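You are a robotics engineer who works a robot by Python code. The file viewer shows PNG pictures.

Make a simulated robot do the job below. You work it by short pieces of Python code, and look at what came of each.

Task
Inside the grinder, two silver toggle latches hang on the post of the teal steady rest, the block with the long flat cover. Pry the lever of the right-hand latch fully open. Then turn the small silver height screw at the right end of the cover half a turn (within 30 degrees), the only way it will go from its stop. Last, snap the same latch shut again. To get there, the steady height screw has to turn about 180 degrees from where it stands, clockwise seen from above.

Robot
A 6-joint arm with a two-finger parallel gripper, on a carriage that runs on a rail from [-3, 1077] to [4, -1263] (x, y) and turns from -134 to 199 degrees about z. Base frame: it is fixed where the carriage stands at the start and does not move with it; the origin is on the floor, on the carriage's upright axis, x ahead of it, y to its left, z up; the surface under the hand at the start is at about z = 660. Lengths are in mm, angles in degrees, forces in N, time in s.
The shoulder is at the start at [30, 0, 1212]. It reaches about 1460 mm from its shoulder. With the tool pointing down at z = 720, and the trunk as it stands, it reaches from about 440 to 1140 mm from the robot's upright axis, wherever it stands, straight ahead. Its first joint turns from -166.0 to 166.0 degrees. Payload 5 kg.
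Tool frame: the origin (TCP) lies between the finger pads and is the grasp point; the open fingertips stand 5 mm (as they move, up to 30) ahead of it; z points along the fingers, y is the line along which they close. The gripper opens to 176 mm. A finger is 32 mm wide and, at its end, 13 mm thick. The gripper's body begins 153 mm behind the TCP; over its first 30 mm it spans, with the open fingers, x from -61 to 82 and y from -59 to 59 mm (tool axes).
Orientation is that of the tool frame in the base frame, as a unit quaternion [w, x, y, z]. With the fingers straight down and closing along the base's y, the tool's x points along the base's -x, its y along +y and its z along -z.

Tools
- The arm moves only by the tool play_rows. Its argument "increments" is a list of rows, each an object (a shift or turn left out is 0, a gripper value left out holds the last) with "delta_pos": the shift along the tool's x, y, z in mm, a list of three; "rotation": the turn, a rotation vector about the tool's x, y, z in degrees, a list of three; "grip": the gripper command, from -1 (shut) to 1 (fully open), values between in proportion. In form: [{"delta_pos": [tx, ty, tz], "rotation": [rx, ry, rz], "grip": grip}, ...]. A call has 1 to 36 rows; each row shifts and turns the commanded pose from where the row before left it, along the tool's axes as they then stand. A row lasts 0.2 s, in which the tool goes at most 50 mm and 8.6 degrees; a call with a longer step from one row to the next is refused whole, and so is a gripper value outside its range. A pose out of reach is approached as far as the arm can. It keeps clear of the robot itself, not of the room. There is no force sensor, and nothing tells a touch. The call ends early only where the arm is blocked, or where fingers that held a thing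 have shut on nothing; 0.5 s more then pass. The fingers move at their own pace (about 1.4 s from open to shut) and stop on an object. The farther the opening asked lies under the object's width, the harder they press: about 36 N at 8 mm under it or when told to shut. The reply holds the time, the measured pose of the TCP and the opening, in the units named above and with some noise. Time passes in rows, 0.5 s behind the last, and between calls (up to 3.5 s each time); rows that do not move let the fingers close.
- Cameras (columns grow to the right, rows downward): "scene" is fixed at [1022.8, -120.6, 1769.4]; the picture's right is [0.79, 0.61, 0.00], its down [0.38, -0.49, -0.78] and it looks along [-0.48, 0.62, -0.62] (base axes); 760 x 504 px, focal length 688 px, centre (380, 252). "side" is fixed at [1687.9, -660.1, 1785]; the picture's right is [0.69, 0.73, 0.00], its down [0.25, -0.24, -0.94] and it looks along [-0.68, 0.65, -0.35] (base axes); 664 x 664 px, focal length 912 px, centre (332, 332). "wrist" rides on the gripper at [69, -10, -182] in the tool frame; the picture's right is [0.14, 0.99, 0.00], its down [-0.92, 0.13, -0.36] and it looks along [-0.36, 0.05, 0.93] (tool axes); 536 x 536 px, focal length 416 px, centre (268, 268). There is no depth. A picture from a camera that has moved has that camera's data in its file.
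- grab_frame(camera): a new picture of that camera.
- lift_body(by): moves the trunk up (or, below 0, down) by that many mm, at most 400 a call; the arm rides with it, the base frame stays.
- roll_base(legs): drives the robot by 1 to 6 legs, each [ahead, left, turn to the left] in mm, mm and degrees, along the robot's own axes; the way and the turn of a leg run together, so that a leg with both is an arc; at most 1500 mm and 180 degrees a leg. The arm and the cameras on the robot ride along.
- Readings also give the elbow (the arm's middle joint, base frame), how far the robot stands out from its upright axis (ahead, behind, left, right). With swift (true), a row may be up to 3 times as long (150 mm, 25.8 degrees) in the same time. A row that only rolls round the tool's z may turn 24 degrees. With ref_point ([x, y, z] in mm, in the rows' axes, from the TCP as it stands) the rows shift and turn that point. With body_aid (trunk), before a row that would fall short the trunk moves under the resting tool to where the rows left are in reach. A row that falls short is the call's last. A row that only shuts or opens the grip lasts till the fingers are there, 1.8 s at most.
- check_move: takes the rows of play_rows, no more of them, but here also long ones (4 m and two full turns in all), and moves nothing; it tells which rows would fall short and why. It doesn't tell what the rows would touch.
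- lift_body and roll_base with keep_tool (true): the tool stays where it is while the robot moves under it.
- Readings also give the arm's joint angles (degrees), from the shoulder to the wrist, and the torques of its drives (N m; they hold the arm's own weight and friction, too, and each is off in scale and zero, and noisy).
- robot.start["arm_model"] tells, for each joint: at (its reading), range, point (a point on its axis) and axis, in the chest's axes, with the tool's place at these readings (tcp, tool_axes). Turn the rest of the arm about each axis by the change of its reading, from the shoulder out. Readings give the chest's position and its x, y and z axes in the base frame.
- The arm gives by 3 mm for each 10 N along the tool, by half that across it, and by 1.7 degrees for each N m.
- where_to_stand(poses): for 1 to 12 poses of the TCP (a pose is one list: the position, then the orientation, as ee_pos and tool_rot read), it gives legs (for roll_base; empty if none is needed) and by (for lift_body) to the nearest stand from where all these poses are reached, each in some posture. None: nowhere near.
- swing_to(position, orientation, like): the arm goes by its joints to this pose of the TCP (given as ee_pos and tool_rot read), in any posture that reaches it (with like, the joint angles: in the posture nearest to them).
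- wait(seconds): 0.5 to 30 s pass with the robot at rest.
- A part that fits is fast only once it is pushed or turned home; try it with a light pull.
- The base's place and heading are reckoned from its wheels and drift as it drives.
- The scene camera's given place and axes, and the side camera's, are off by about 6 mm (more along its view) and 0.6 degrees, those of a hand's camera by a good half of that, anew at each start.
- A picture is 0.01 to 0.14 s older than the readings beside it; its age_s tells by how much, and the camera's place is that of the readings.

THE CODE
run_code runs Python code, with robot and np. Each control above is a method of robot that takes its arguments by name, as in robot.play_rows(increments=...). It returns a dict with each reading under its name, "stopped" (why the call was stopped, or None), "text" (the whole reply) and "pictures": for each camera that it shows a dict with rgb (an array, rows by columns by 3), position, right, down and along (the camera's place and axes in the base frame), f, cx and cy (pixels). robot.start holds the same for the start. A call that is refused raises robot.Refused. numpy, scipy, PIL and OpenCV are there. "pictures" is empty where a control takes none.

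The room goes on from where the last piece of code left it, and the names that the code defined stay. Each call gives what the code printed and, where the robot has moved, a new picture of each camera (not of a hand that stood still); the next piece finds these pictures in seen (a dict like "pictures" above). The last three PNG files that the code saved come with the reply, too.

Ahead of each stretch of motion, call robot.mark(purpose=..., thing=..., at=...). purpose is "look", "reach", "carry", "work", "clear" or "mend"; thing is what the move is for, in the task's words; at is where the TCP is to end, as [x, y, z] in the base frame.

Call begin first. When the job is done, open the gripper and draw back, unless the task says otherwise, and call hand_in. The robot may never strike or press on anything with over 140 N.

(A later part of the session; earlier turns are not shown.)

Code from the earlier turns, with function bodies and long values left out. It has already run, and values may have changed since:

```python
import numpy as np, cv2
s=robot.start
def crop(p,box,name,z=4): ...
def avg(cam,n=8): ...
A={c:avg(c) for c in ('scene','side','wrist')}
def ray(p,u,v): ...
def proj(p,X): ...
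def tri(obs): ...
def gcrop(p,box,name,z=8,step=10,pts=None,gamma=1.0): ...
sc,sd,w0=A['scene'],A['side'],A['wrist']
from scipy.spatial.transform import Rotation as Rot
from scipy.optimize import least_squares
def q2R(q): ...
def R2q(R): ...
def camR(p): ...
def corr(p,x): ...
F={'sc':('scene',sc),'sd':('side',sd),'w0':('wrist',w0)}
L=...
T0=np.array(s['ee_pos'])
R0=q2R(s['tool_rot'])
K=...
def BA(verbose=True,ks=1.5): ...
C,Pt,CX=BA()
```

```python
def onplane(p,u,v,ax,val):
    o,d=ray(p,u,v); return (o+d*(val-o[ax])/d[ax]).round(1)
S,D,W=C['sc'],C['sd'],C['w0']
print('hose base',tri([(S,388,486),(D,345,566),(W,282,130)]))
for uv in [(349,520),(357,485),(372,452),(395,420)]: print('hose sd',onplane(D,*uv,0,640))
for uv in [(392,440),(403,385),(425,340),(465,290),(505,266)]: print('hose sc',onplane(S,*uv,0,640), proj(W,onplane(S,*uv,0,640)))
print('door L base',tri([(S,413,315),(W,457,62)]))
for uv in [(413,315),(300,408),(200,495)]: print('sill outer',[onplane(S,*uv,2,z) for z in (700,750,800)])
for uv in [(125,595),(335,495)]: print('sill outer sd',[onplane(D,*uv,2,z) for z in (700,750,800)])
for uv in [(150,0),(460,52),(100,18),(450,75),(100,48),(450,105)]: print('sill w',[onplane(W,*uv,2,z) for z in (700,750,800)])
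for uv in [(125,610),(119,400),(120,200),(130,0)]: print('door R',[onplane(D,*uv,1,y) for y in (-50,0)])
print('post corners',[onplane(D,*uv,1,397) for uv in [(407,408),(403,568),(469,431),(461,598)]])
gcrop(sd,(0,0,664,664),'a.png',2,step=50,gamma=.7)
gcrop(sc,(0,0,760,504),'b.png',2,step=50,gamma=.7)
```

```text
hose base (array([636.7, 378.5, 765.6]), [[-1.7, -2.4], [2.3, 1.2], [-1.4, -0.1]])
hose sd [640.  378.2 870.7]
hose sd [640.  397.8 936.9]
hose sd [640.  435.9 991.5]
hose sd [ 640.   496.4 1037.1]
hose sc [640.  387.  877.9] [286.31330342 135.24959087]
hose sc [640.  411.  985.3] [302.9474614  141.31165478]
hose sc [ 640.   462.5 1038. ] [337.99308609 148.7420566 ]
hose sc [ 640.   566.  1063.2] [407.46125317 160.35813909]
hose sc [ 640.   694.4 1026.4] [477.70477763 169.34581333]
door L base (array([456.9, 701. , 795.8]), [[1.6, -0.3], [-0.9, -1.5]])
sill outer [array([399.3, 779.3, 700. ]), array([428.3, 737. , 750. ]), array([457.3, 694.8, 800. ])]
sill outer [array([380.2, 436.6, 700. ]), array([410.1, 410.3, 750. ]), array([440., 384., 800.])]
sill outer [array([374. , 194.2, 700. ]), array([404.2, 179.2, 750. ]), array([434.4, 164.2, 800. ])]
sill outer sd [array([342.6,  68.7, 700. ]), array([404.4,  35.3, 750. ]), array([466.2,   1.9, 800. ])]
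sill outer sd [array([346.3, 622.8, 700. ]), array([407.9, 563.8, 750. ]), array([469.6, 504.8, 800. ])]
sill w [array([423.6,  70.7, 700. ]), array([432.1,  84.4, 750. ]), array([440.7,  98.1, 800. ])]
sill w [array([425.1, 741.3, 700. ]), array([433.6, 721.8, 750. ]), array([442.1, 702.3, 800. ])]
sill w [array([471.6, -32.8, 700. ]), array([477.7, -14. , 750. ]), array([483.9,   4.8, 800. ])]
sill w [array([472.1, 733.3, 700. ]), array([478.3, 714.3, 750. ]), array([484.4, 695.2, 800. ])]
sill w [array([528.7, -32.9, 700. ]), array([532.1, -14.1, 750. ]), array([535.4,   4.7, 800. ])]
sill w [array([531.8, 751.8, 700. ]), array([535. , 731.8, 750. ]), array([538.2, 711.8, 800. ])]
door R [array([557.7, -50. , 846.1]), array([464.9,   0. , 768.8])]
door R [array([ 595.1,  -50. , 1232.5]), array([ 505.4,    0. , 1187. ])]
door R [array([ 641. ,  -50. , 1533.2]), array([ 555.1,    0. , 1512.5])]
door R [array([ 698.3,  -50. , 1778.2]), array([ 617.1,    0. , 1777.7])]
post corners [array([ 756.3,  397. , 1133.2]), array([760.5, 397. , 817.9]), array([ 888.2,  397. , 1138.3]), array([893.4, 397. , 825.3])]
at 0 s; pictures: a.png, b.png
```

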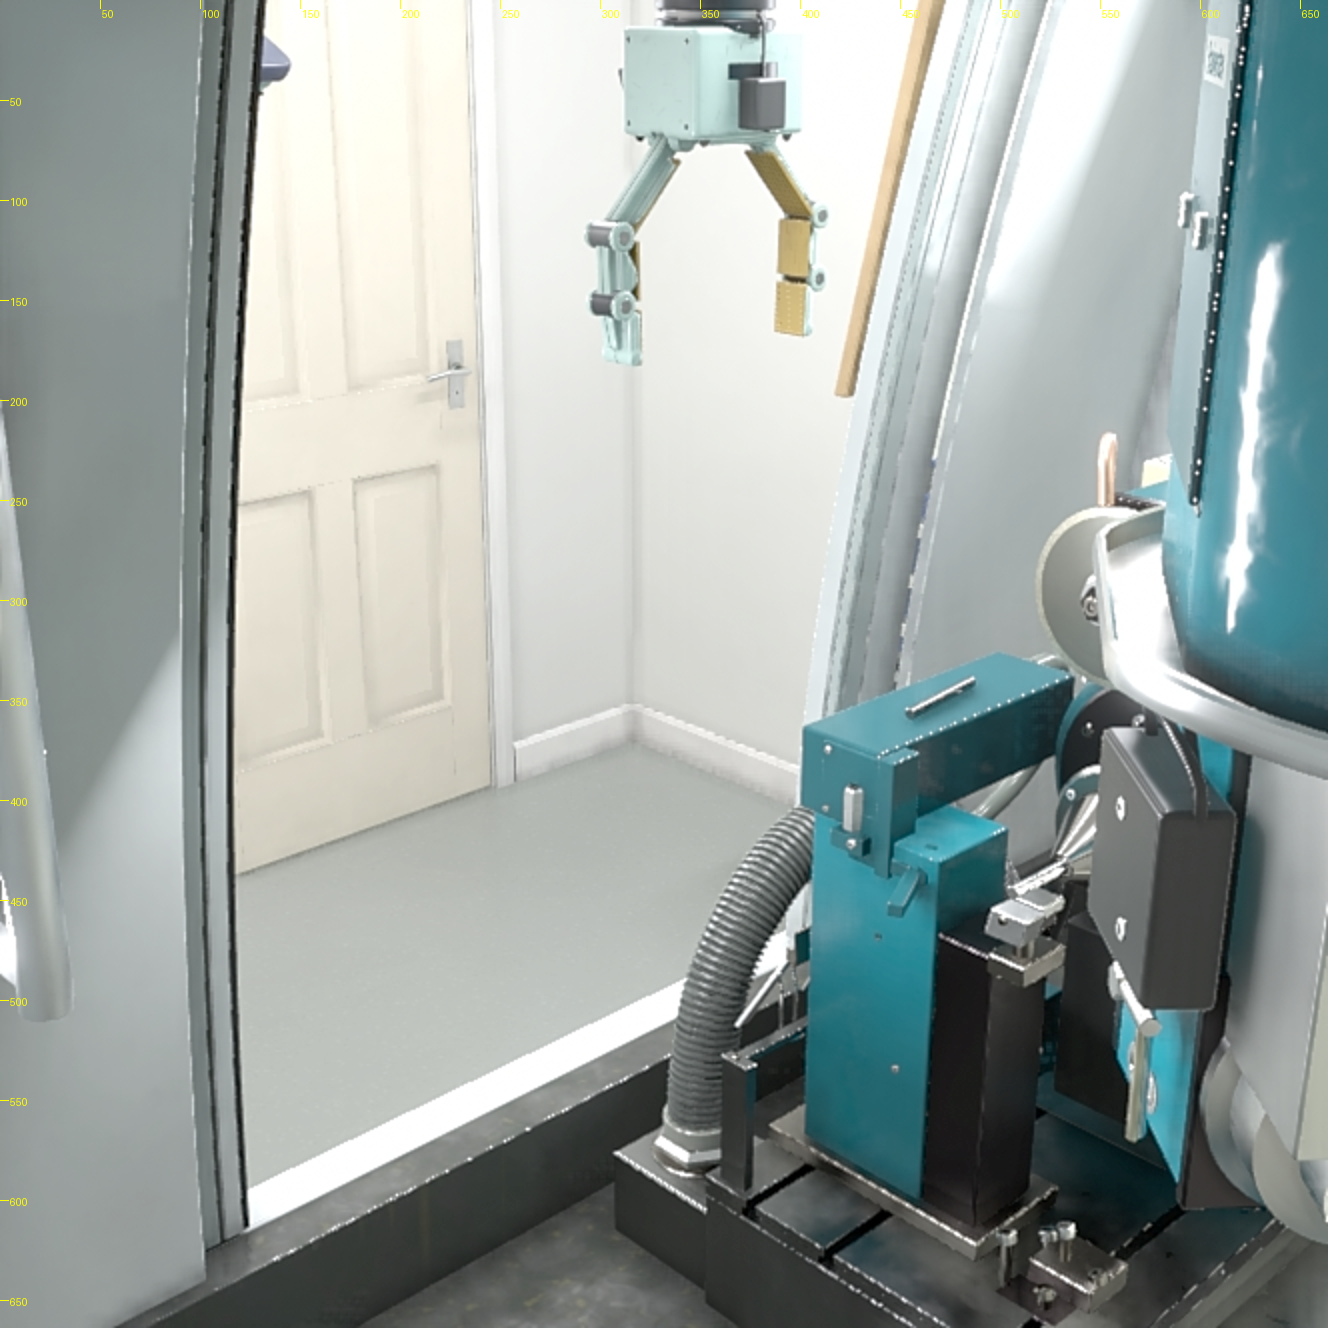

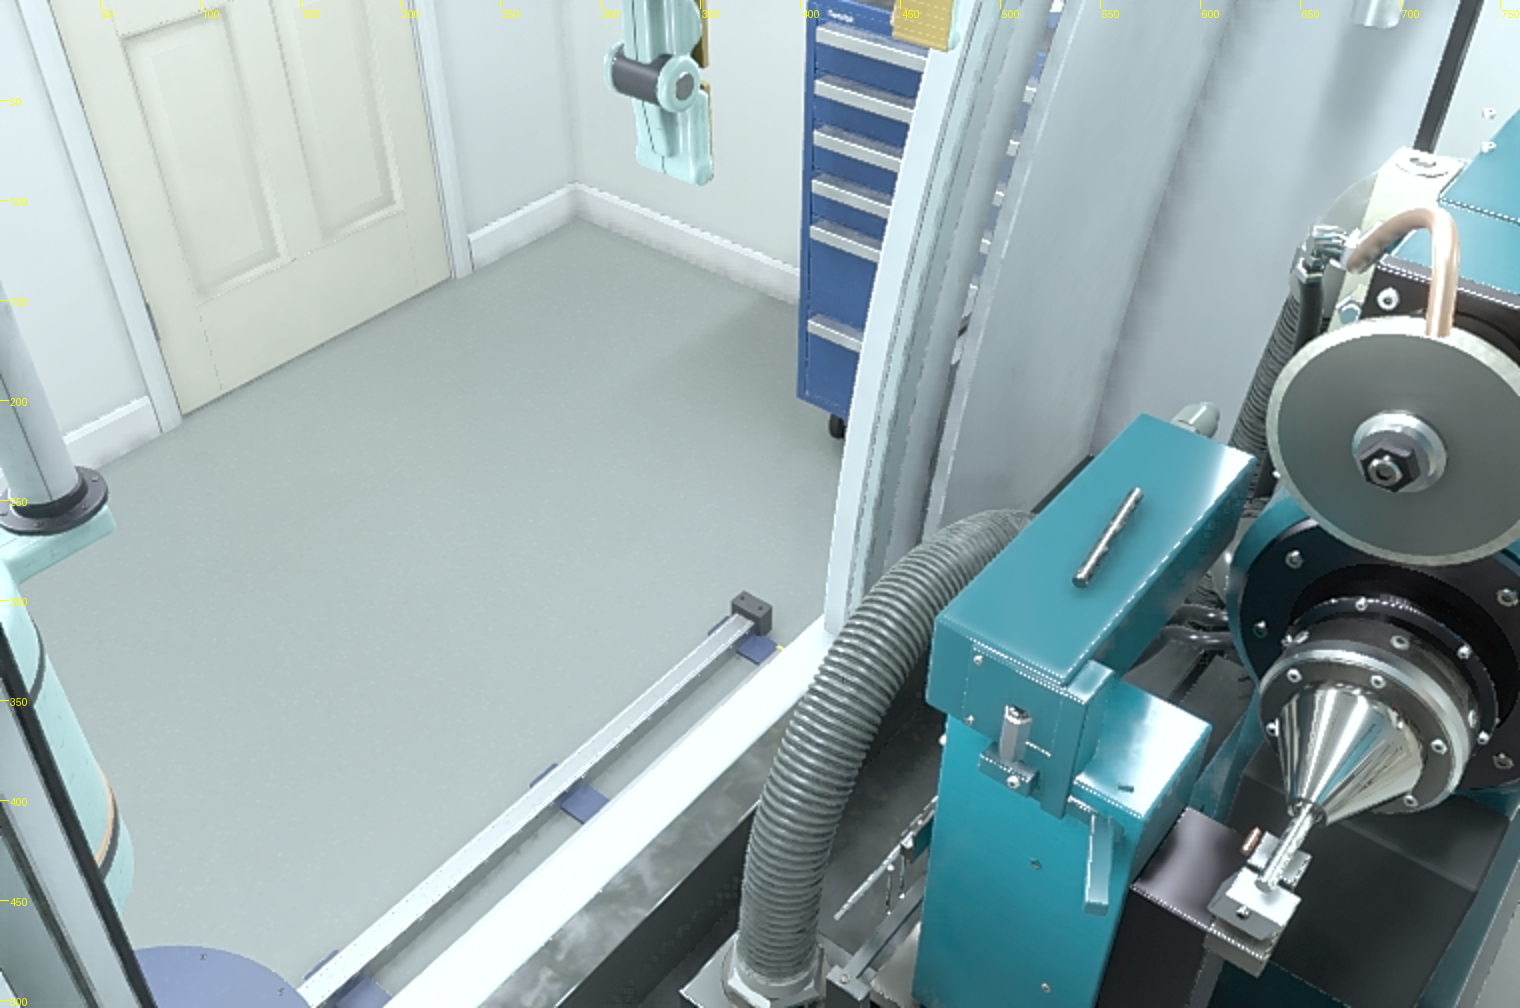

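```python
o1,d1=ray(S,0,322);_,d2=ray(S,78,504);n=np.cross(d1,d2)
for uv in [(123,610),(119,500),(118,400),(118,300),(121,200)]:
    o,d=ray(D,*uv); X=o+d*((o1-o)@n)/(d@n); print(X.round(),proj(S,X).round(),proj(W,X).round())
am=s['arm_model']
def FK(q,chest):
    T=np.eye(4); pts=[]
    for i in range(7):
        p=np.array(am['point'][i]);a=np.array(am['axis'][i])
        pts.append(T[:3,:3]@p+T[:3,3]+chest)
        if np.linalg.norm(a)>0:
            Ri=Rot.from_rotvec(a/np.linalg.norm(a)*np.radians(q[i]-am['at'][i])).as_matrix()
            Ti=np.eye(4);Ti[:3,:3]=Ri;Ti[:3,3]=p-Ri@p;T=T@Ti
    return T[:3,:3]@am['tcp']+T[:3,3]+chest, T[:3,:3]@np.array(am['tool_axes']).T, np.array(pts)
idx=[0,1,3,4,5,6]
def IK(P,R,chest,q0):
    def f(x):
        q=np.zeros(7);q[idx]=x;p,r,_=FK(q,chest)
        return np.r_[p-P,300*Rot.from_matrix(r@R.T).as_rotvec()]
    so=least_squares(f,np.array(q0)[idx]);q=np.zeros(7);q[idx]=so.x
    return q,np.linalg.norm(so.fun)
def Rx(a):return Rot.from_euler('x',a,degrees=True).as_matrix()
def Ry(a):return Rot.from_euler('y',a,degrees=True).as_matrix()
def Rz(a):return Rot.from_euler('z',a,degrees=True).as_matrix()
Rd=np.array([[0,1,0],[1,0,0],[0,0,-1.]]).T
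def tilt(a): return Rx(a)@Rd
door=np.array([[np.interp(z,[770,1190,1510,1780],[465,505,555,617])+dx,0,z] for z in range(770,1800,20) for dx in (-10,20,50)])
def clear(pts):
    out=[]
    for a,b in [(1,3),(3,4),(4,5)]:
        seg=pts[a]+np.linspace(0,1,30)[:,None]*(pts[b]-pts[a])
        out.append(np.linalg.norm(seg[:,None]-door[None],axis=2).min())
    return np.round(out)
H=np.array([737,400,991.])
for by in (350,450,550):
  ch=np.array([0,by,1211.])
  q=IK(T0,R0,ch,am['at'])[0]; print('base',by,q.round())
  for a in (45,60):
    for th in (0,45,90):
        tip=H+Ry(th)@(np.array([710,368,930])-H); R=Ry(th+20)@tilt(a)
        q1,e=IK(tip-30*R[:,2],R,ch,[20,50,0,110,-60,50,100]); pts=FK(q1,ch)[2]
        print(' lever',a,th,q1.round(),round(e,1),pts[3].round(),pts[5].round(),clear(pts))
  for a in (45,70,90):
    for yw in (-20,20):
        R=Rz(yw)@tilt(a)
        q1,e=IK(np.array([803,391,1160])-30*R[:,2],R,ch,[20,50,0,110,-60,50,100]); pts=FK(q1,ch)[2]
        print(' screw',a,yw,q1.round(),round(e,1),pts[3].round(),pts[5].round(),clear(pts))
```

```text
[485. -15. 787.] [124. 612.] [92. 18.]
[ 496.  -10. 1008.] [ 90. 532.] [35. -3.]
[ 521.  -10. 1195.] [ 54. 448.] [-57. -20.]
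[ 549.  -12. 1365.] [  9. 342.] [-234.  -45.]
[ 588.  -18. 1520.] [-50. 206.] [-681.  -63.]
base 350 [-1. 11.  0. 82. -0. 87.  1.]
 lever 45 0 [17. 53.  0. 99. 41. 67. 51.] 0.0 [ 551.  188. 1567.] [ 798.  111. 1171.] [188. 165. 166.]
 lever 45 45 [ 15.  65.   0.  81.  32. 102.  90.] 0.0 [ 618.  190. 1441.] [ 907.  111. 1075.] [192. 190. 221.]
 lever 45 90 [ 15.  77.   0.  73.  41. 129. 124.] 0.0 [ 651.  183. 1314.] [917. 111. 930.] [197. 198. 253.]
 lever 60 0 [22. 58.  0. 99. 50. 76. 42.] 0.0 [ 564.  137. 1517.] [ 772.   54. 1100.] [137. 116. 121.]
 lever 60 45 [20. 65.  0. 88. 42. 98. 86.] 0.0 [ 602.  141. 1443.] [ 839.   54. 1044.] [141. 136. 162.]
 lever 60 90 [ 20.  72.   0.  83.  47. 117. 126.] 0.0 [ 625.  134. 1365.] [847.  54. 956.] [141. 141. 185.]
 screw 45 -20 [ 16.  31.   0. 108.  59.  55.  52.] 0.0 [ 389.  245. 1744.] [ 715.  150. 1417.] [320. 217. 175.]
 screw 45 20 [13. 43.  0. 83. 37. 84. 43.] 0.0 [ 494.  242. 1655.] [ 891.  150. 1417.] [256. 209. 207.]
 screw 70 -20 [ 23.  40.   0. 112.  78.  74.  29.] 0.0 [ 447.  172. 1679.] [ 686.   71. 1284.] [218. 130. 103.]
 screw 70 20 [ 17.  54.   0.  78.  50. 102.  38.] 0.0 [ 554.  185. 1561.] [ 920.   71. 1284.] [186. 161. 167.]
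 screw 90 -20 [ 25.  50.   0. 112.  85.  91.  18.] 0.0 [ 508.  129. 1594.] [ 679.   50. 1160.] [140.  92.  85.]
 screw 90 20 [ 18.  62.   0.  75.  60. 115.  36.] 0.0 [ 594.  161. 1476.] [ 927.   50. 1160.] [162. 153. 178.]
base 450 [ 8. 11.  0. 82. -0. 87. -8.]
 lever 45 0 [24. 55.  0. 94. 35. 72. 51.] 0.0 [ 539.  226. 1550.] [ 798.  111. 1171.] [226. 185. 185.]
 lever 45 45 [ 21.  67.   0.  75.  27. 107.  88.] 0.0 [ 605.  228. 1420.] [ 907.  111. 1075.] [228. 220. 233.]
 lever 45 90 [ 21.  79.   0.  67.  36. 134. 125.] 0.0 [ 634.  220. 1292.] [917. 111. 930.] [228. 228. 259.]
 lever 60 0 [28. 60.  0. 93. 44. 81. 44.] 0.0 [ 546.  174. 1497.] [ 772.   54. 1100.] [175. 135. 135.]
 lever 60 45 [ 26.  67.   0.  81.  36. 103.  87.] 0.0 [ 584.  179. 1421.] [ 839.   54. 1044.] [179. 161. 170.]
 lever 60 90 [ 26.  74.   0.  76.  43. 123. 127.] 0.0 [ 604.  172. 1344.] [847.  54. 956.] [173. 168. 187.]
 screw 45 -20 [ 24.  33.   0. 104.  54.  61.  51.] 0.0 [ 391.  292. 1729.] [ 715.  150. 1417.] [353. 245. 184.]
 screw 45 20 [19. 45.  0. 78. 33. 89. 40.] 0.0 [ 496.  288. 1636.] [ 891.  150. 1417.] [298. 238. 231.]
 screw 70 -20 [ 30.  42.   0. 106.  71.  78.  32.] 0.0 [ 438.  214. 1660.] [ 686.   71. 1284.] [254. 156. 112.]
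 screw 70 20 [ 23.  56.   0.  71.  46. 108.  38.] 0.0 [ 550.  228. 1533.] [ 920.   71. 1284.] [228. 190. 190.]
 screw 90 -20 [ 32.  52.   0. 105.  79.  94.  22.] 0.0 [ 489.  167. 1576.] [ 679.   50. 1160.] [181. 115.  96.]
 screw 90 20 [ 24.  65.   0.  68.  57. 121.  38.] 0.0 [ 584.  203. 1447.] [ 927.   50. 1160.] [203. 183. 193.]
base 550 [ 17.  13.   0.  79.  -0.  88. -17.]
 lever 45 0 [30. 57.  0. 87. 30. 78. 51.] 0.0 [ 526.  267. 1525.] [ 798.  111. 1171.] [268. 209. 203.]
 lever 45 45 [ 27.  70.   0.  67.  22. 113.  87.] 0.0 [ 591.  270. 1388.] [ 907.  111. 1075.] [270. 247. 250.]
 lever 45 90 [ 26.  82.   0.  58.  32. 141. 126.] 0.0 [ 612.  262. 1258.] [917. 111. 930.] [266. 258. 269.]
 lever 60 0 [34. 63.  0. 84. 39. 87. 46.] 0.0 [ 527.  218. 1470.] [ 772.   54. 1100.] [218. 157. 154.]
 lever 60 45 [ 32.  70.   0.  72.  32. 110.  88.] 0.0 [ 564.  222. 1389.] [ 839.   54. 1044.] [223. 185. 185.]
 lever 60 90 [ 31.  77.   0.  67.  40. 130. 130.] 0.0 [ 580.  216. 1311.] [847.  54. 956.] [216. 193. 197.]
 screw 45 -20 [30. 36.  0. 97. 49. 67. 51.] 0.0 [ 394.  338. 1708.] [ 715.  150. 1417.] [388. 273. 189.]
 screw 45 20 [25. 49.  0. 71. 30. 95. 38.] 0.0 [ 499.  332. 1607.] [ 891.  150. 1417.] [339. 268. 254.]
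 screw 70 -20 [36. 46.  0. 98. 65. 83. 35.] 0.0 [ 430.  258. 1634.] [ 686.   71. 1284.] [294. 185. 119.]
 screw 70 20 [ 28.  60.   0.  61.  43. 115.  38.] 0.0 [ 547.  272. 1493.] [ 920.   71. 1284.] [272. 216. 216.]
 screw 90 -20 [38. 54.  0. 97. 74. 98. 27.] 0.0 [ 470.  211. 1552.] [ 679.   50. 1160.] [227. 144. 107.]
 screw 90 20 [ 29.  69.   0.  58.  56. 127.  42.] 0.0 [ 573.  247. 1403.] [ 927.   50. 1160.] [248. 211. 213.]
at 0 s; pictures: none, as the robot has not moved
```

```python
robot.mark(purpose='reach',thing='lever of the right-hand latch',at=[705,300,1030])
r=robot.roll_base(legs=[[0,400,0]],keep_tool=True)
print(r['text'])
```

```text
time_s: 8.4
ee_pos: [665.9, 358.6, 1526.5]
tool_rot: [0.0, 0.0, 1.0, -0.001]
grip_width: 176.2
joint angles: [3.8, 10.9, 0.0, 82.3, 0.0, 86.8, -3.8]
joint torques: [-2.56, -48.82, 1.36, -31.88, 0.6, 0.15, 0.13]
elbow: [200.3, 388.4, 1841.3]
trunk travel left (down, up): [-179.0, 171.0]
robot x, y, heading: [0.1, 400.0, 0.4]
stands out: [729.0, 247.0, 908.0, 1892.0]
chest position: [-0.9, 399.9, 1211.8]
chest axes: [[1.0, 0.002, 0.0], [-0.002, 1.0, 0.0002], [0.0, -0.0002, 1.0]]
at 8 s; pictures: scene, wrist, side
```

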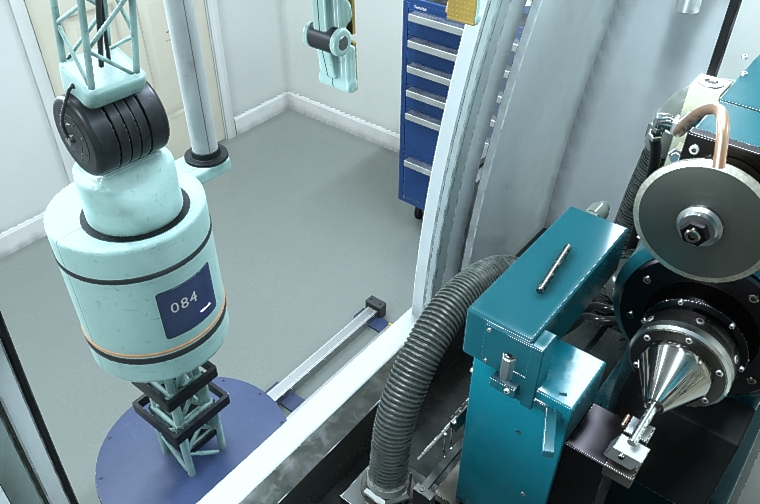

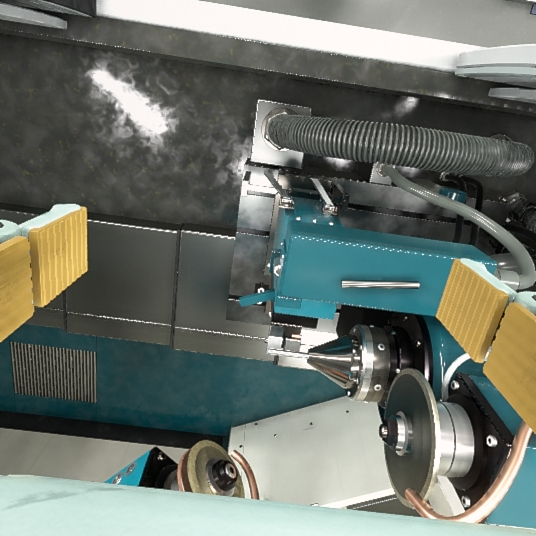

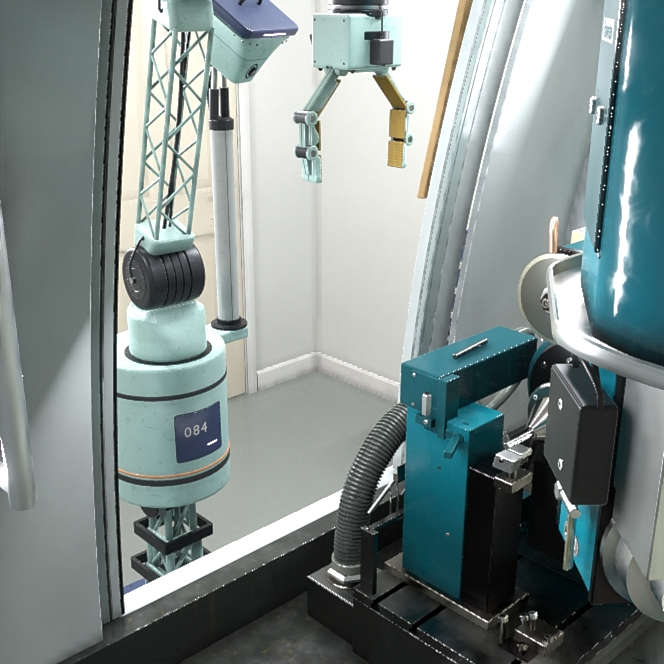

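```python
w0b=avg('wrist'); print(w0b['position'],w0['position'],camR(w0b)-camR(w0))
g0=cv2.cvtColor(w0['rgb'],cv2.COLOR_RGB2GRAY)[150:330,200:430].astype(np.float32);g1=cv2.cvtColor(w0b['rgb'],cv2.COLOR_RGB2GRAY)[150:330,200:430].astype(np.float32)
print(cv2.phaseCorrelate(g0,g1))
cmd={'P':np.array(r['ee_pos']),'R':q2R(r['tool_rot']),'w':176.}
def rows_for(poses):
    P,R=cmd['P'],cmd['R']; rows=[]
    for P1,R1,w in poses:
        row={'delta_pos':(R.T@(np.array(P1)-P)).tolist(),'rotation':np.degrees(Rot.from_matrix(R.T@R1).as_rotvec()).tolist()}
        if w is not None: row['grip']=float(np.clip(w/88-1,-1,1))
        rows.append(row); P,R=np.array(P1,float),R1
    return rows
def line(P1,R1,n,w=None,P=None,R=None,ease=True):
    P=cmd['P'] if P is None else np.array(P,float); R=cmd['R'] if R is None else R
    rv=Rot.from_matrix(R.T@R1).as_rotvec()
    v=np.ones(n)
    if ease and n>=4: v[0]=v[-1]=.5
    t=np.cumsum(v)/v.sum()
    return [(P+(np.array(P1)-P)*a,R@Rot.from_rotvec(rv*a).as_matrix(),w) for a in t]
def play(poses):
    global r
    r=robot.play_rows(increments=rows_for(poses))
    cmd['P'],cmd['R']=np.array(poses[-1][0],float),poses[-1][1]
    Pm,Rm=np.array(r['ee_pos']),q2R(r['tool_rot'])
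    print('stopped',r['stopped'],'pos',Pm,'err',(Pm-cmd['P']).round(1),'roterr',np.degrees(Rot.from_matrix(Rm@cmd['R'].T).as_rotvec()).round(2),'w',r['grip_width'])
    print('  q',r['joint angles'],'tau',r['joint torques'])
    if r['stopped']: print(r['text']); cmd['P'],cmd['R']=Pm,Rm
    return r
ps=line([700,300,1210],tilt(38),14,w=30)
print(robot.check_move(increments=rows_for(ps))['text'])
play(ps); w1=avg('wrist')
```

```text
[ 597.7  347.9 1708.3] [ 597.2  348.1 1707.6] [[-3.37628447e-05  7.34196518e-04 -1.90292350e-03]
 [-4.77095164e-06  1.29202442e-04 -2.37234099e-04]
 [ 1.96622171e-05 -1.91739537e-03 -7.45035480e-04]]
((-0.27694056332276773, -0.21068334179408055), 0.9587797168449119)
every row is in reach
stopped None pos [ 701.5  299.7 1208.9] err [ 1.5 -0.3 -1.1] roterr [ 0.05 -0.    0.26] w 30.5
  q [24.5, 29.6, 0.0, 102.5, 36.5, 70.4, 45.8] tau [-3.9, -67.97, 0.92, -24.8, 2.15, 1.41, 0.11]
at 12 s; pictures: scene, wrist, side
```

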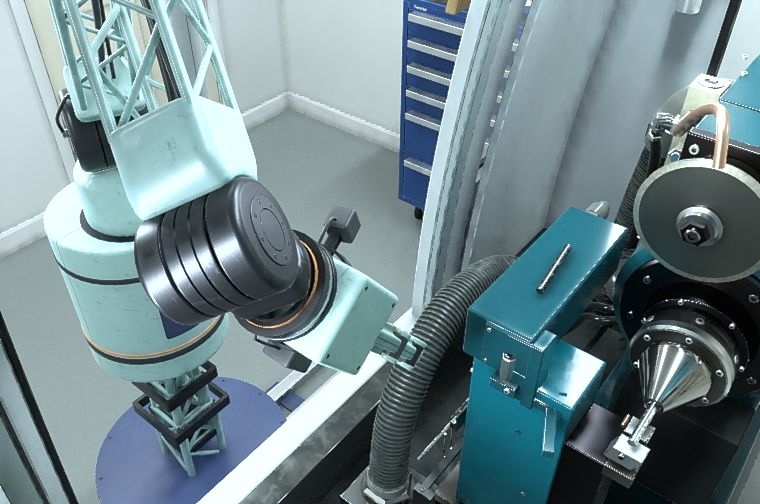

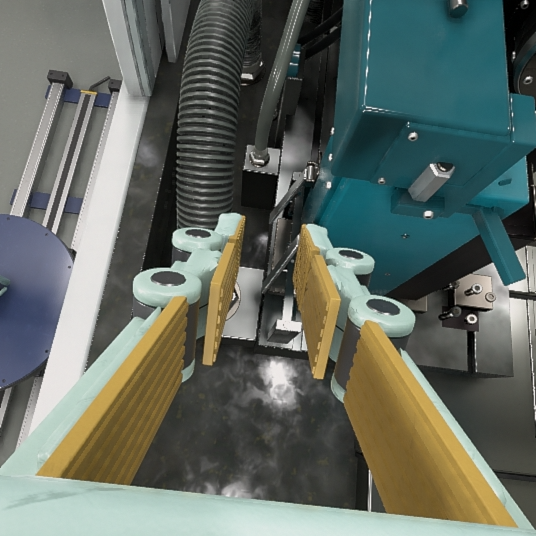

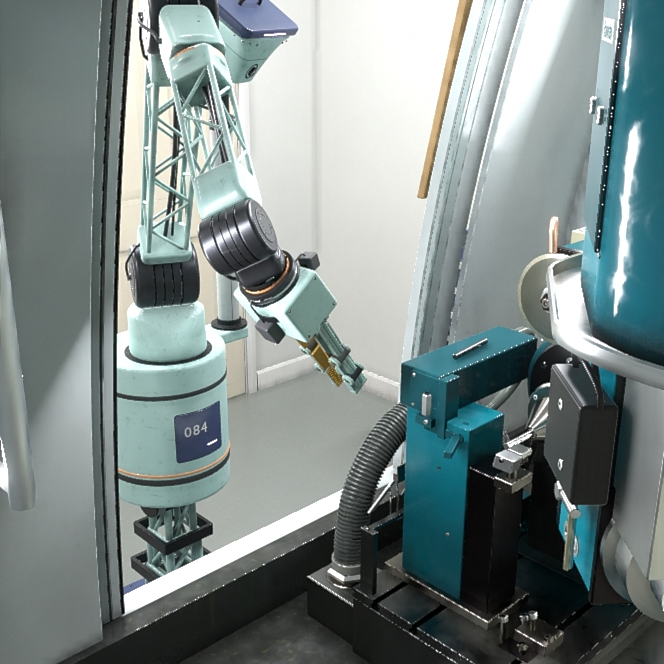

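```python
sc1,sd1=avg('scene'),avg('side'); r1=r
gcrop(w1,(350,95,500,245),'a.png',7,gamma=.8)
gcrop(w1,(210,150,350,350),'b.png',6,gamma=.7)
gcrop(sd1,(290,310,380,410),'c.png',9)
```

```text
at 12 s; pictures: a.png, b.png, c.png
```

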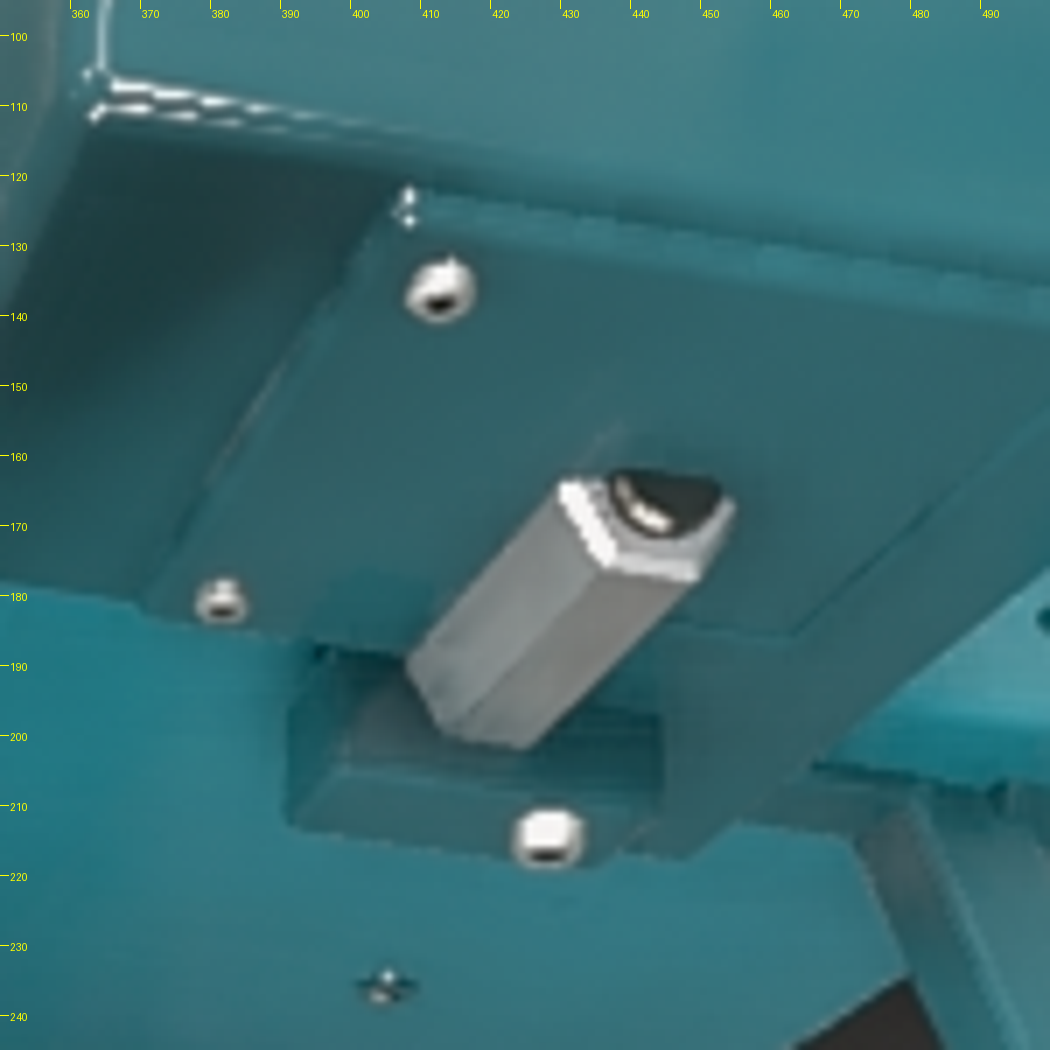

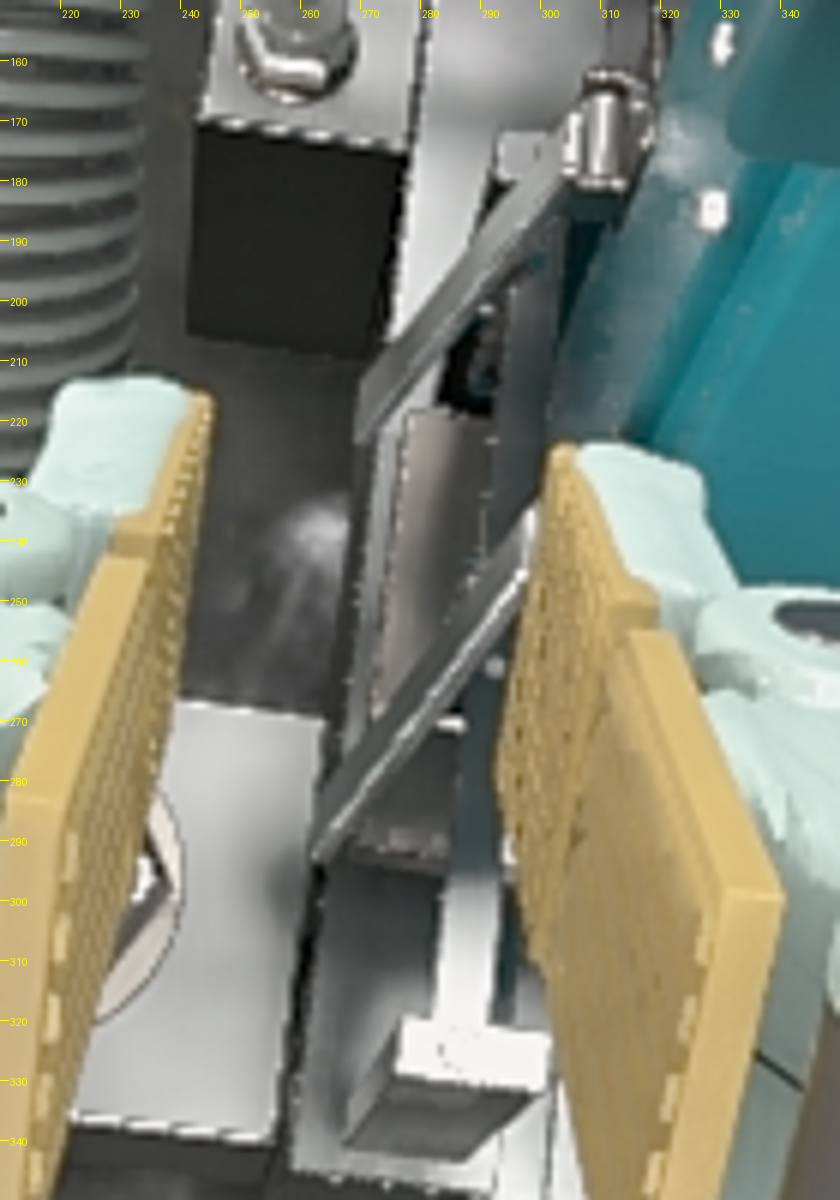

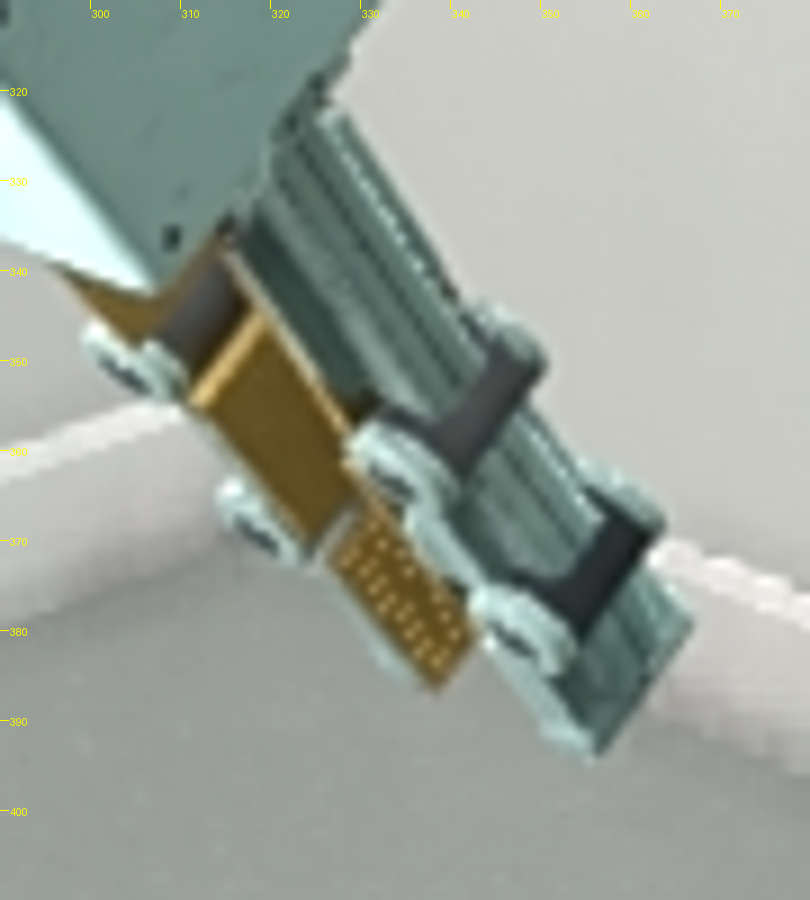

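```python
F['w1']=('wrist',w1)
L['S1']['w1']=(412.8,136.7);L['S2']['w1']=(381.5,181);L['S3']['w1']=(428.2,214.7);L['top']['w1']=(444.5,165);L['c1']['w1']=(362,109)
L['tip']['w1']=(263,288.5);L['bolt']['w1']=(286.5,325)
L['tipL']={'w0':(315,179),'w1':(270.3,218)}
L['hL']={'w0':(330.3,207.7),'w1':(311,172.3)}
L['b1']={'w0':(298.5,219),'w1':(328.8,184.7),'sc':(472,369.5)}
L['b2']={'w0':(315.3,221.4),'w1':(330.3,157.5)}
C,Pt,CX=BA()
W1=C['w1'];S,D,W=C['sc'],C['sd'],C['w0']
T1,R1=np.array(r1['ee_pos']),q2R(r1['tool_rot'])
def totool(p,T,R):
    q=dict(p);q['position']=R.T@(p['position']-T)
    for k in('right','down','along'):q[k]=R.T@p[k]
    return q
Wt=totool(W1,T1,R1); print(Wt['position'])
for uv in [(245.5,215.5),(301.5,224),(293,275),(235.5,238),(312,250),(219,214),(326.5,229)]:
    print(uv,onplane(Wt,*uv,0,16),onplane(Wt,*uv,0,14),onplane(Wt,*uv,1,15.2 if uv[0]>270 else -15.2))
Dt=totool(D,T1,R1)
print(onplane(Dt,338.5,386.8,1,-15.2),onplane(Dt,356.5,394,1,24),onplane(Dt,367,378.5,1,24))
for uv in [(429.5,164.5),(436.5,176.5),(449.5,178),(455,167.5)]: print('hex top',onplane(W1,*uv,2,Pt['top'][2]-1))
for uv in [(408,190),(413.5,200),(425,202)]: print('hex bot',onplane(W1,*uv,2,1139))
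```

```text
[[-0.56 -0.35 -0.49 -5.43  0.2  -9.22]
 [ 0.12 -0.04 -0.28 -0.94 -0.94  3.22]
 [ 0.16 -0.2  -0.22 -0.12  0.35 -4.02]]
S1 [ 773.7  391.  1199.5] {'sc': [-0.0, 0.1], 'sd': [-0.4, 0.6], 'w0': [-0.1, -0.0], 'w1': [0.1, -0.3]}
S2 [ 773.7  391.2 1146.9] {'sc': [-0.1, 0.3], 'sd': [0.0, 0.1], 'w0': [-0.1, -0.5], 'w1': [0.2, -0.3]}
S3 [ 813.9  378.2 1132.1] {'sc': [0.1, 0.1], 'sd': [-0.2, 0.2], 'w0': [-0.3, 0.1], 'w1': [-0.0, -0.2]}
top [ 804.   390.7 1176.4] {'sc': [0.1, -0.9], 'sd': [0.2, -0.1], 'w0': [0.2, 0.1], 'w1': [-0.1, 0.6]}
c1 [ 740.6  396.6 1208.8] {'sc': [-0.3, 0.5], 'sd': [-0.5, -0.3], 'w0': [0.8, 2.2], 'w1': [-0.1, 0.0]}
c2 [ 825.1  395.7 1210. ] {'sc': [0.0, 0.4], 'sd': [0.8, -1.7], 'w0': [-0.1, -0.6]}
c3 [ 841.8  392.2 1207.1] {'sc': [0.4, -0.1], 'sd': [-0.2, 0.1], 'w0': [-0.1, -0.3]}
tip [709.2 359.2 922.2] {'sc': [0.8, -1.0], 'sd': [0.5, 0.2], 'w0': [-0.2, -0.0], 'w1': [-0.6, 0.8]}
root [734.4 394.1 987.2] {'sc': [0.1, 0.4], 'sd': [1.3, -0.6], 'w0': [-0.2, -1.7]}
pin1 [ 794.2  471.  1217.3] {'sc': [-0.5, 0.1], 'sd': [0.0, 0.0], 'w0': [0.2, 0.4]}
pin2 [ 782.1  571.7 1215.8] {'sc': [0.1, -0.2], 'sd': [-0.8, 0.5], 'w0': [0.1, 0.2]}
tl [ 889.4  344.3 1117.7] {'sd': [-0.4, 0.3], 'w0': [0.2, 0.5], 'sc': [-0.0, -0.1]}
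bolt [742.2 321.  923.3] {'sc': [-0.6, 0.2], 'sd': [0.1, -0.1], 'w1': [0.2, -0.3]}
tipL [707.5 449.  928. ] {'w0': [0.0, 0.0], 'w1': [-0.0, 0.0]}
hL [ 741.9  474.2 1005.3] {'w0': [0.0, 0.6], 'w1': [-0.3, 0.0]}
b1 [ 747.2  413.9 1090.8] {'w0': [-0.0, -0.3], 'w1': [0.1, 0.0], 'sc': [0.1, -0.0]}
b2 [ 746.5  439.9 1091.2] {'w0': [0.0, -0.6], 'w1': [0.3, -0.0]}
{'sc': [-0.4, -0.2], 'sd': [0.3, -0.5], 'w0': [0.0, -0.5]}
{'sc': [-1.3, -0.1], 'sd': [0.1, -0.1], 'w0': [-0.9, -0.3]}
{'sc': [0.9, -1.3], 'sd': [1.3, -0.5], 'w0': [-0.1, 1.0]}
{'w0': [0.0, 0.6]}
[  69.24848739  -10.81558815 -188.04211224]
(245.5, 215.5) [ 16.  -16.4  23.7] [ 14.  -16.6  31.7] [ 27.4 -15.2 -21.4]
(301.5, 224) [16.  13.1 22.2] [14.  14.  30.1] [11.2 15.2 41.1]
(293, 275) [ 16.    4.8 -51.7] [ 14.    5.4 -46.6] [-19.4  15.2  39. ]
(235.5, 238) [ 16.  -18.4 -17.5] [ 14.  -18.6 -11.1] [ 38.3 -15.2 -88.9]
(312, 250) [ 16.   14.6 -19.7] [ 14.   15.6 -13.4] [ 14.8  15.2 -16. ]
(219, 214) [ 16.  -29.7  19.3] [ 14.  -30.4  27. ] [  56.9  -15.2 -140. ]
(326.5, 229) [16.  25.9 19. ] [14.  27.3 26.8] [ 31.5  15.2 -41.2]
[-16.9 -15.2  28.4] [-15.3  24.   31.1] [16.2 24.  29.8]
hex top [ 794.8  390.6 1175.4]
hex top [ 799.3  382.7 1175.4]
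hex top [ 807.7  383.  1175.4]
hex top [ 811.4  391.2 1175.4]
hex bot [ 795.8  391.6 1139. ]
hex bot [ 800.   384.3 1139. ]
hex bot [ 808.4  384.1 1139. ]
at 12 s; pictures: none, as the robot has not moved
```

```python
Rg=Ry(12)@tilt(65)
ps=line([716,300,975],Rg,9,w=30)
ch=np.array(r['chest position']);q=r['joint angles']
for P,R,_ in ps[::2]:
    q,e=IK(P,R,ch,q);print(q.round(),clear(FK(q,ch)[2]))
print(robot.check_move(increments=rows_for(ps))['text'])
robot.mark(purpose='reach',thing='lever of the right-hand latch',at=[716,300,975])
play(ps); w2=avg('wrist'); r2=r
gcrop(w2,(200,60,400,300),'a.png',5,gamma=.7)
```

```text
[ 25.  31.   0. 103.  38.  70.  45.] [331. 203. 121.]
[ 26.  38.   0. 103.  42.  72.  41.] [267. 153. 105.]
[ 28.  45.   0. 101.  45.  75.  38.] [205. 117.  92.]
[29. 52.  0. 99. 47. 79. 36.] [150.  87.  82.]
[29. 58.  0. 96. 49. 82. 34.] [119.  75.  75.]
every row is in reach
stopped None pos [717.5 299.8 974.8] err [ 1.5 -0.2 -0.2] roterr [ 0.58 -0.16  0.08] w 30.5
  q [29.3, 58.5, 0.0, 95.6, 49.2, 82.2, 34.2] tau [-4.52, -87.28, 1.66, -16.26, 1.76, 2.49, 0.19]
at 14 s; pictures: scene, wrist, side, a.png
```

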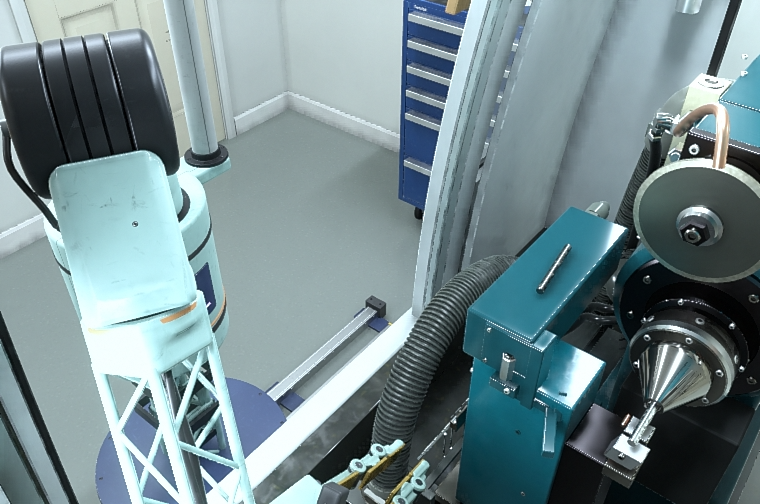

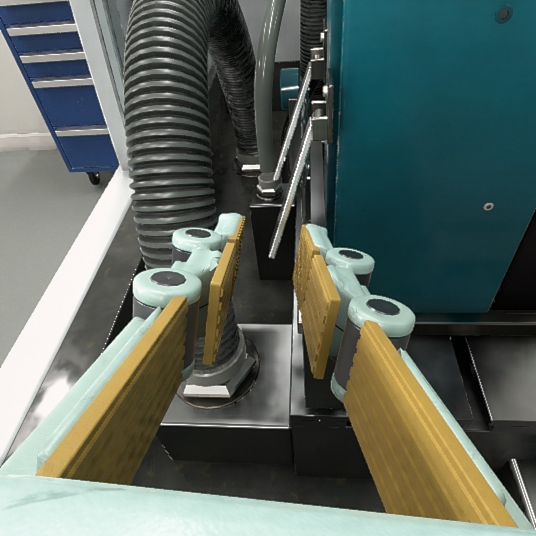

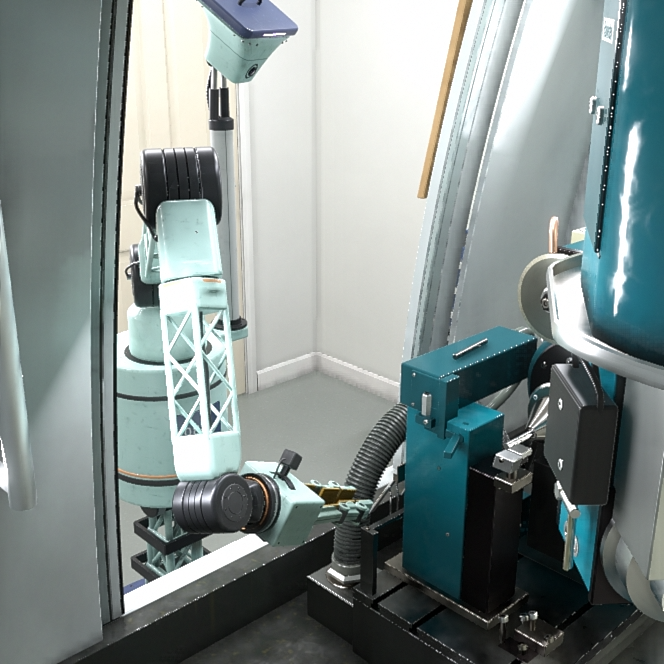

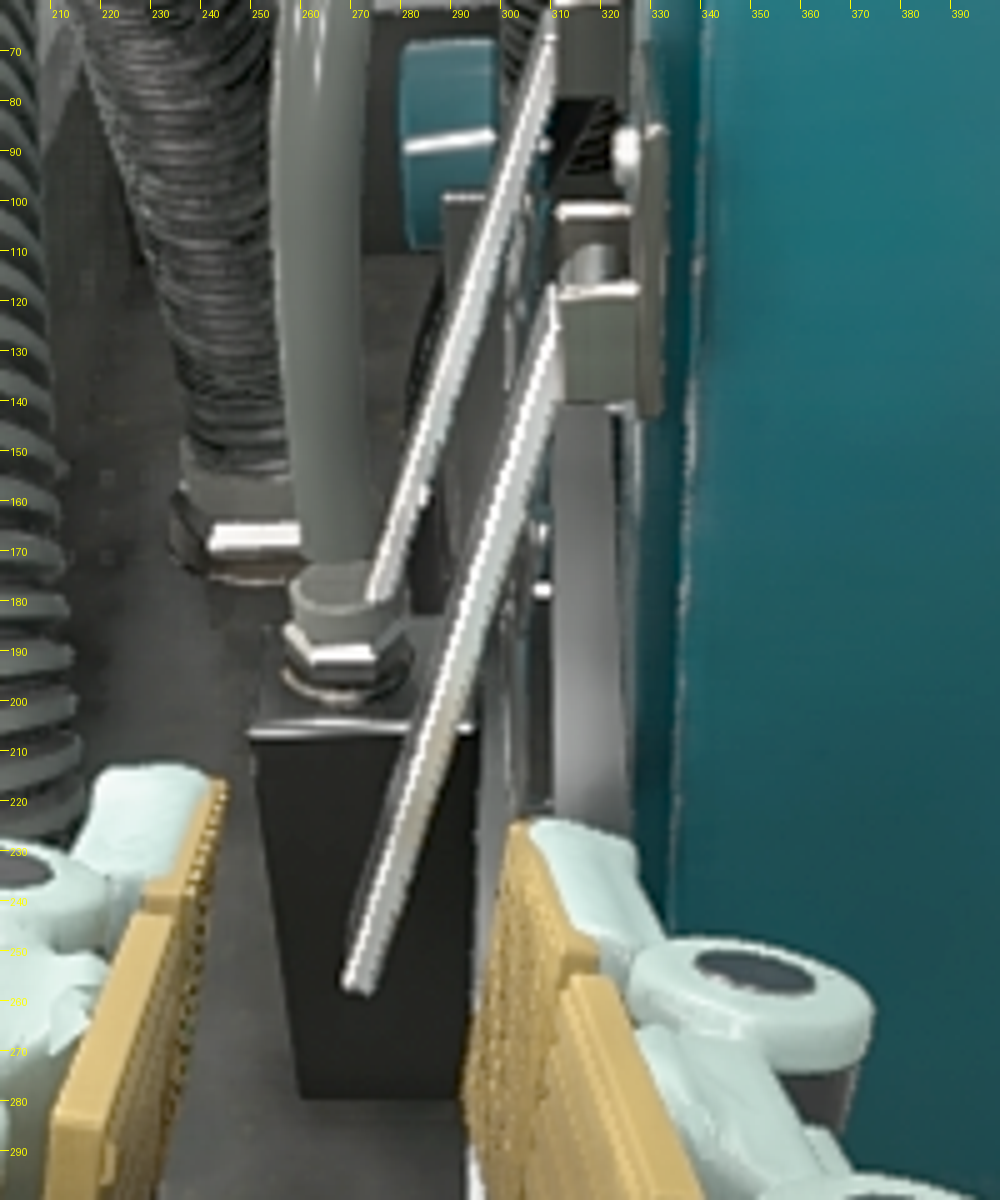

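```python
F['w2']=('wrist',w2)
L['tipn']={'w0':(264.3,172.8),'w1':(263,293.3),'w2':(271.5,258.3),'sc':(417.7,459.5),'sd':(368,513.5)}
del L['tip']
L['tipLn']={'w0':(311.7,179),'w1':(269.7,223.7),'w2':(275.3,179.5)}
L['hR']={'w0':(286.8,199.8),'w2':(319,113),'sc':(454,420.5)}
L['p1']={'sc':(517.8,432),'sd':(439,468.3),'w1':(405,236),'w2':(504,14)}
L['p2']={'sc':(522.7,493.7),'sd':(447.5,534.3),'w2':(488.5,207)}
C,Pt,CX=BA()
W2=C['w2'];W1=C['w1'];S,D,W=C['sc'],C['sd'],C['w0']
for uv in [(311.5,118.5),(327.5,117.5),(312,140.7),(327,140.7)]: print('cheek',[onplane(W2,*uv,1,y) for y in (388,391,394)])
for uv in [(311.5,102),(326,102)]: print('cheek2',[onplane(W2,*uv,1,y) for y in (408,411,414)])
gcrop(w2,(280,20,360,150),'a.png',8,gamma=.7)
gcrop(w2,(460,0,536,220),'b.png',5,gamma=.7)
```

```text
[[-0.56 -0.39 -0.54 -4.98 -0.47 -6.94]
 [ 0.22 -0.06 -0.14 -0.12 -0.29 10.6 ]
 [ 0.09 -0.28 -0.29  0.13  0.04 -3.9 ]]
S1 [ 773.5  390.2 1201.5] {'sc': [-0.1, 0.2], 'sd': [-0.3, 0.8], 'w0': [-0.2, -0.2], 'w1': [0.1, -0.3]}
S2 [ 773.6  390.2 1149.5] {'sc': [-0.2, 0.2], 'sd': [0.1, 0.1], 'w0': [-0.2, -0.6], 'w1': [0.2, -0.3]}
S3 [ 813.5  377.5 1134.7] {'sc': [0.0, 0.0], 'sd': [-0.1, 0.2], 'w0': [-0.2, -0.0], 'w1': [0.0, -0.1]}
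top [ 803.6  389.9 1178.6] {'sc': [0.1, -0.9], 'sd': [0.3, -0.1], 'w0': [0.3, -0.0], 'w1': [-0.0, 0.6]}
c1 [ 740.6  395.5 1210.9] {'sc': [-0.4, 0.6], 'sd': [-0.6, -0.1], 'w0': [0.6, 2.2], 'w1': [-0.0, -0.1]}
c2 [ 824.7  394.9 1212.2] {'sc': [0.0, 0.4], 'sd': [0.9, -1.8], 'w0': [-0.1, -0.7]}
c3 [ 841.3  391.4 1209.3] {'sc': [0.4, -0.1], 'sd': [-0.1, 0.0], 'w0': [-0.2, -0.4]}
root [734.8 392.8 991.2] {'sc': [0.0, 0.4], 'sd': [1.6, -0.5], 'w0': [-0.2, -1.7]}
pin1 [ 793.9  469.9 1219.3] {'sc': [-0.4, 0.1], 'sd': [0.1, 0.0], 'w0': [0.2, 0.4]}
pin2 [ 781.7  570.1 1217.8] {'sc': [0.2, -0.2], 'sd': [-0.8, 0.5], 'w0': [0.1, 0.2]}
tl [ 888.7  343.5 1120.6] {'sd': [-0.2, 0.2], 'w0': [0.1, 0.3], 'sc': [-0.1, -0.1]}
bolt [742.6 320.3 927.8] {'sc': [-0.5, 0.1], 'sd': [0.6, -0.1], 'w1': [0.1, -0.0]}
tipL [708.2 447.2 932.7] {'w0': [0.0, 0.1], 'w1': [-0.1, 0.0]}
hL [ 742.2  472.5 1008.9] {'w0': [0.0, 0.6], 'w1': [-0.3, 0.0]}
b1 [ 747.3  412.7 1093.9] {'w0': [-0.0, -0.3], 'w1': [0.1, 0.0], 'sc': [0.1, -0.0]}
b2 [ 746.7  438.6 1094. ] {'w0': [0.0, -0.6], 'w1': [0.3, -0.0]}
tipn [711.5 353.1 929.8] {'w0': [0.2, 0.5], 'w1': [0.4, 0.0], 'w2': [-0.4, 0.1], 'sc': [0.1, 0.2], 'sd': [0.1, -0.3]}
tipLn [709.  440.7 931.5] {'w0': [-0.3, -0.0], 'w1': [0.5, -0.3], 'w2': [-0.2, 0.1]}
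hR [ 742.   391.6 1007. ] {'w0': [-3.1, 1.4], 'w2': [-0.3, 0.2], 'sc': [0.7, -1.0]}
p1 [ 830.3  396.5 1049.9] {'sc': [-0.0, -0.2], 'sd': [-0.1, 0.0], 'w1': [-0.2, -0.1], 'w2': [0.2, 0.1]}
p2 [855.4 396.  934.7] {'sc': [0.1, 0.0], 'sd': [-0.3, 0.3], 'w2': [-0.0, -0.1]}
{'sc': [-0.0, -0.2], 'sd': [0.0, -0.2], 'w0': [0.5, -0.3]}
{'sc': [-0.8, -0.1], 'sd': [-0.1, 0.1], 'w0': [-0.5, -0.2]}
{'sc': [0.8, -1.1], 'sd': [0.8, -0.1], 'w0': [0.1, 0.7]}
{'w0': [0.3, 0.3]}
cheek [array([ 737.9,  388. , 1005.8]), array([ 737.9,  391. , 1004.3]), array([ 737.9,  394. , 1002.9])]
cheek [array([ 746.8,  388. , 1006. ]), array([ 747. ,  391. , 1004.5]), array([ 747.1,  394. , 1003.1])]
cheek [array([738.1, 388. , 992.1]), array([738.1, 391. , 990.5]), array([738.1, 394. , 988.9])]
cheek [array([746.8, 388. , 991.7]), array([747. , 391. , 990.1]), array([747.1, 394. , 988.5])]
cheek2 [array([ 737.9,  408. , 1006.5]), array([ 737.9,  411. , 1005.2]), array([ 737.9,  414. , 1003.9])]
cheek2 [array([ 746.5,  408. , 1006.1]), array([ 746.6,  411. , 1004.7]), array([ 746.7,  414. , 1003.4])]
at 14 s; pictures: a.png, b.png
```

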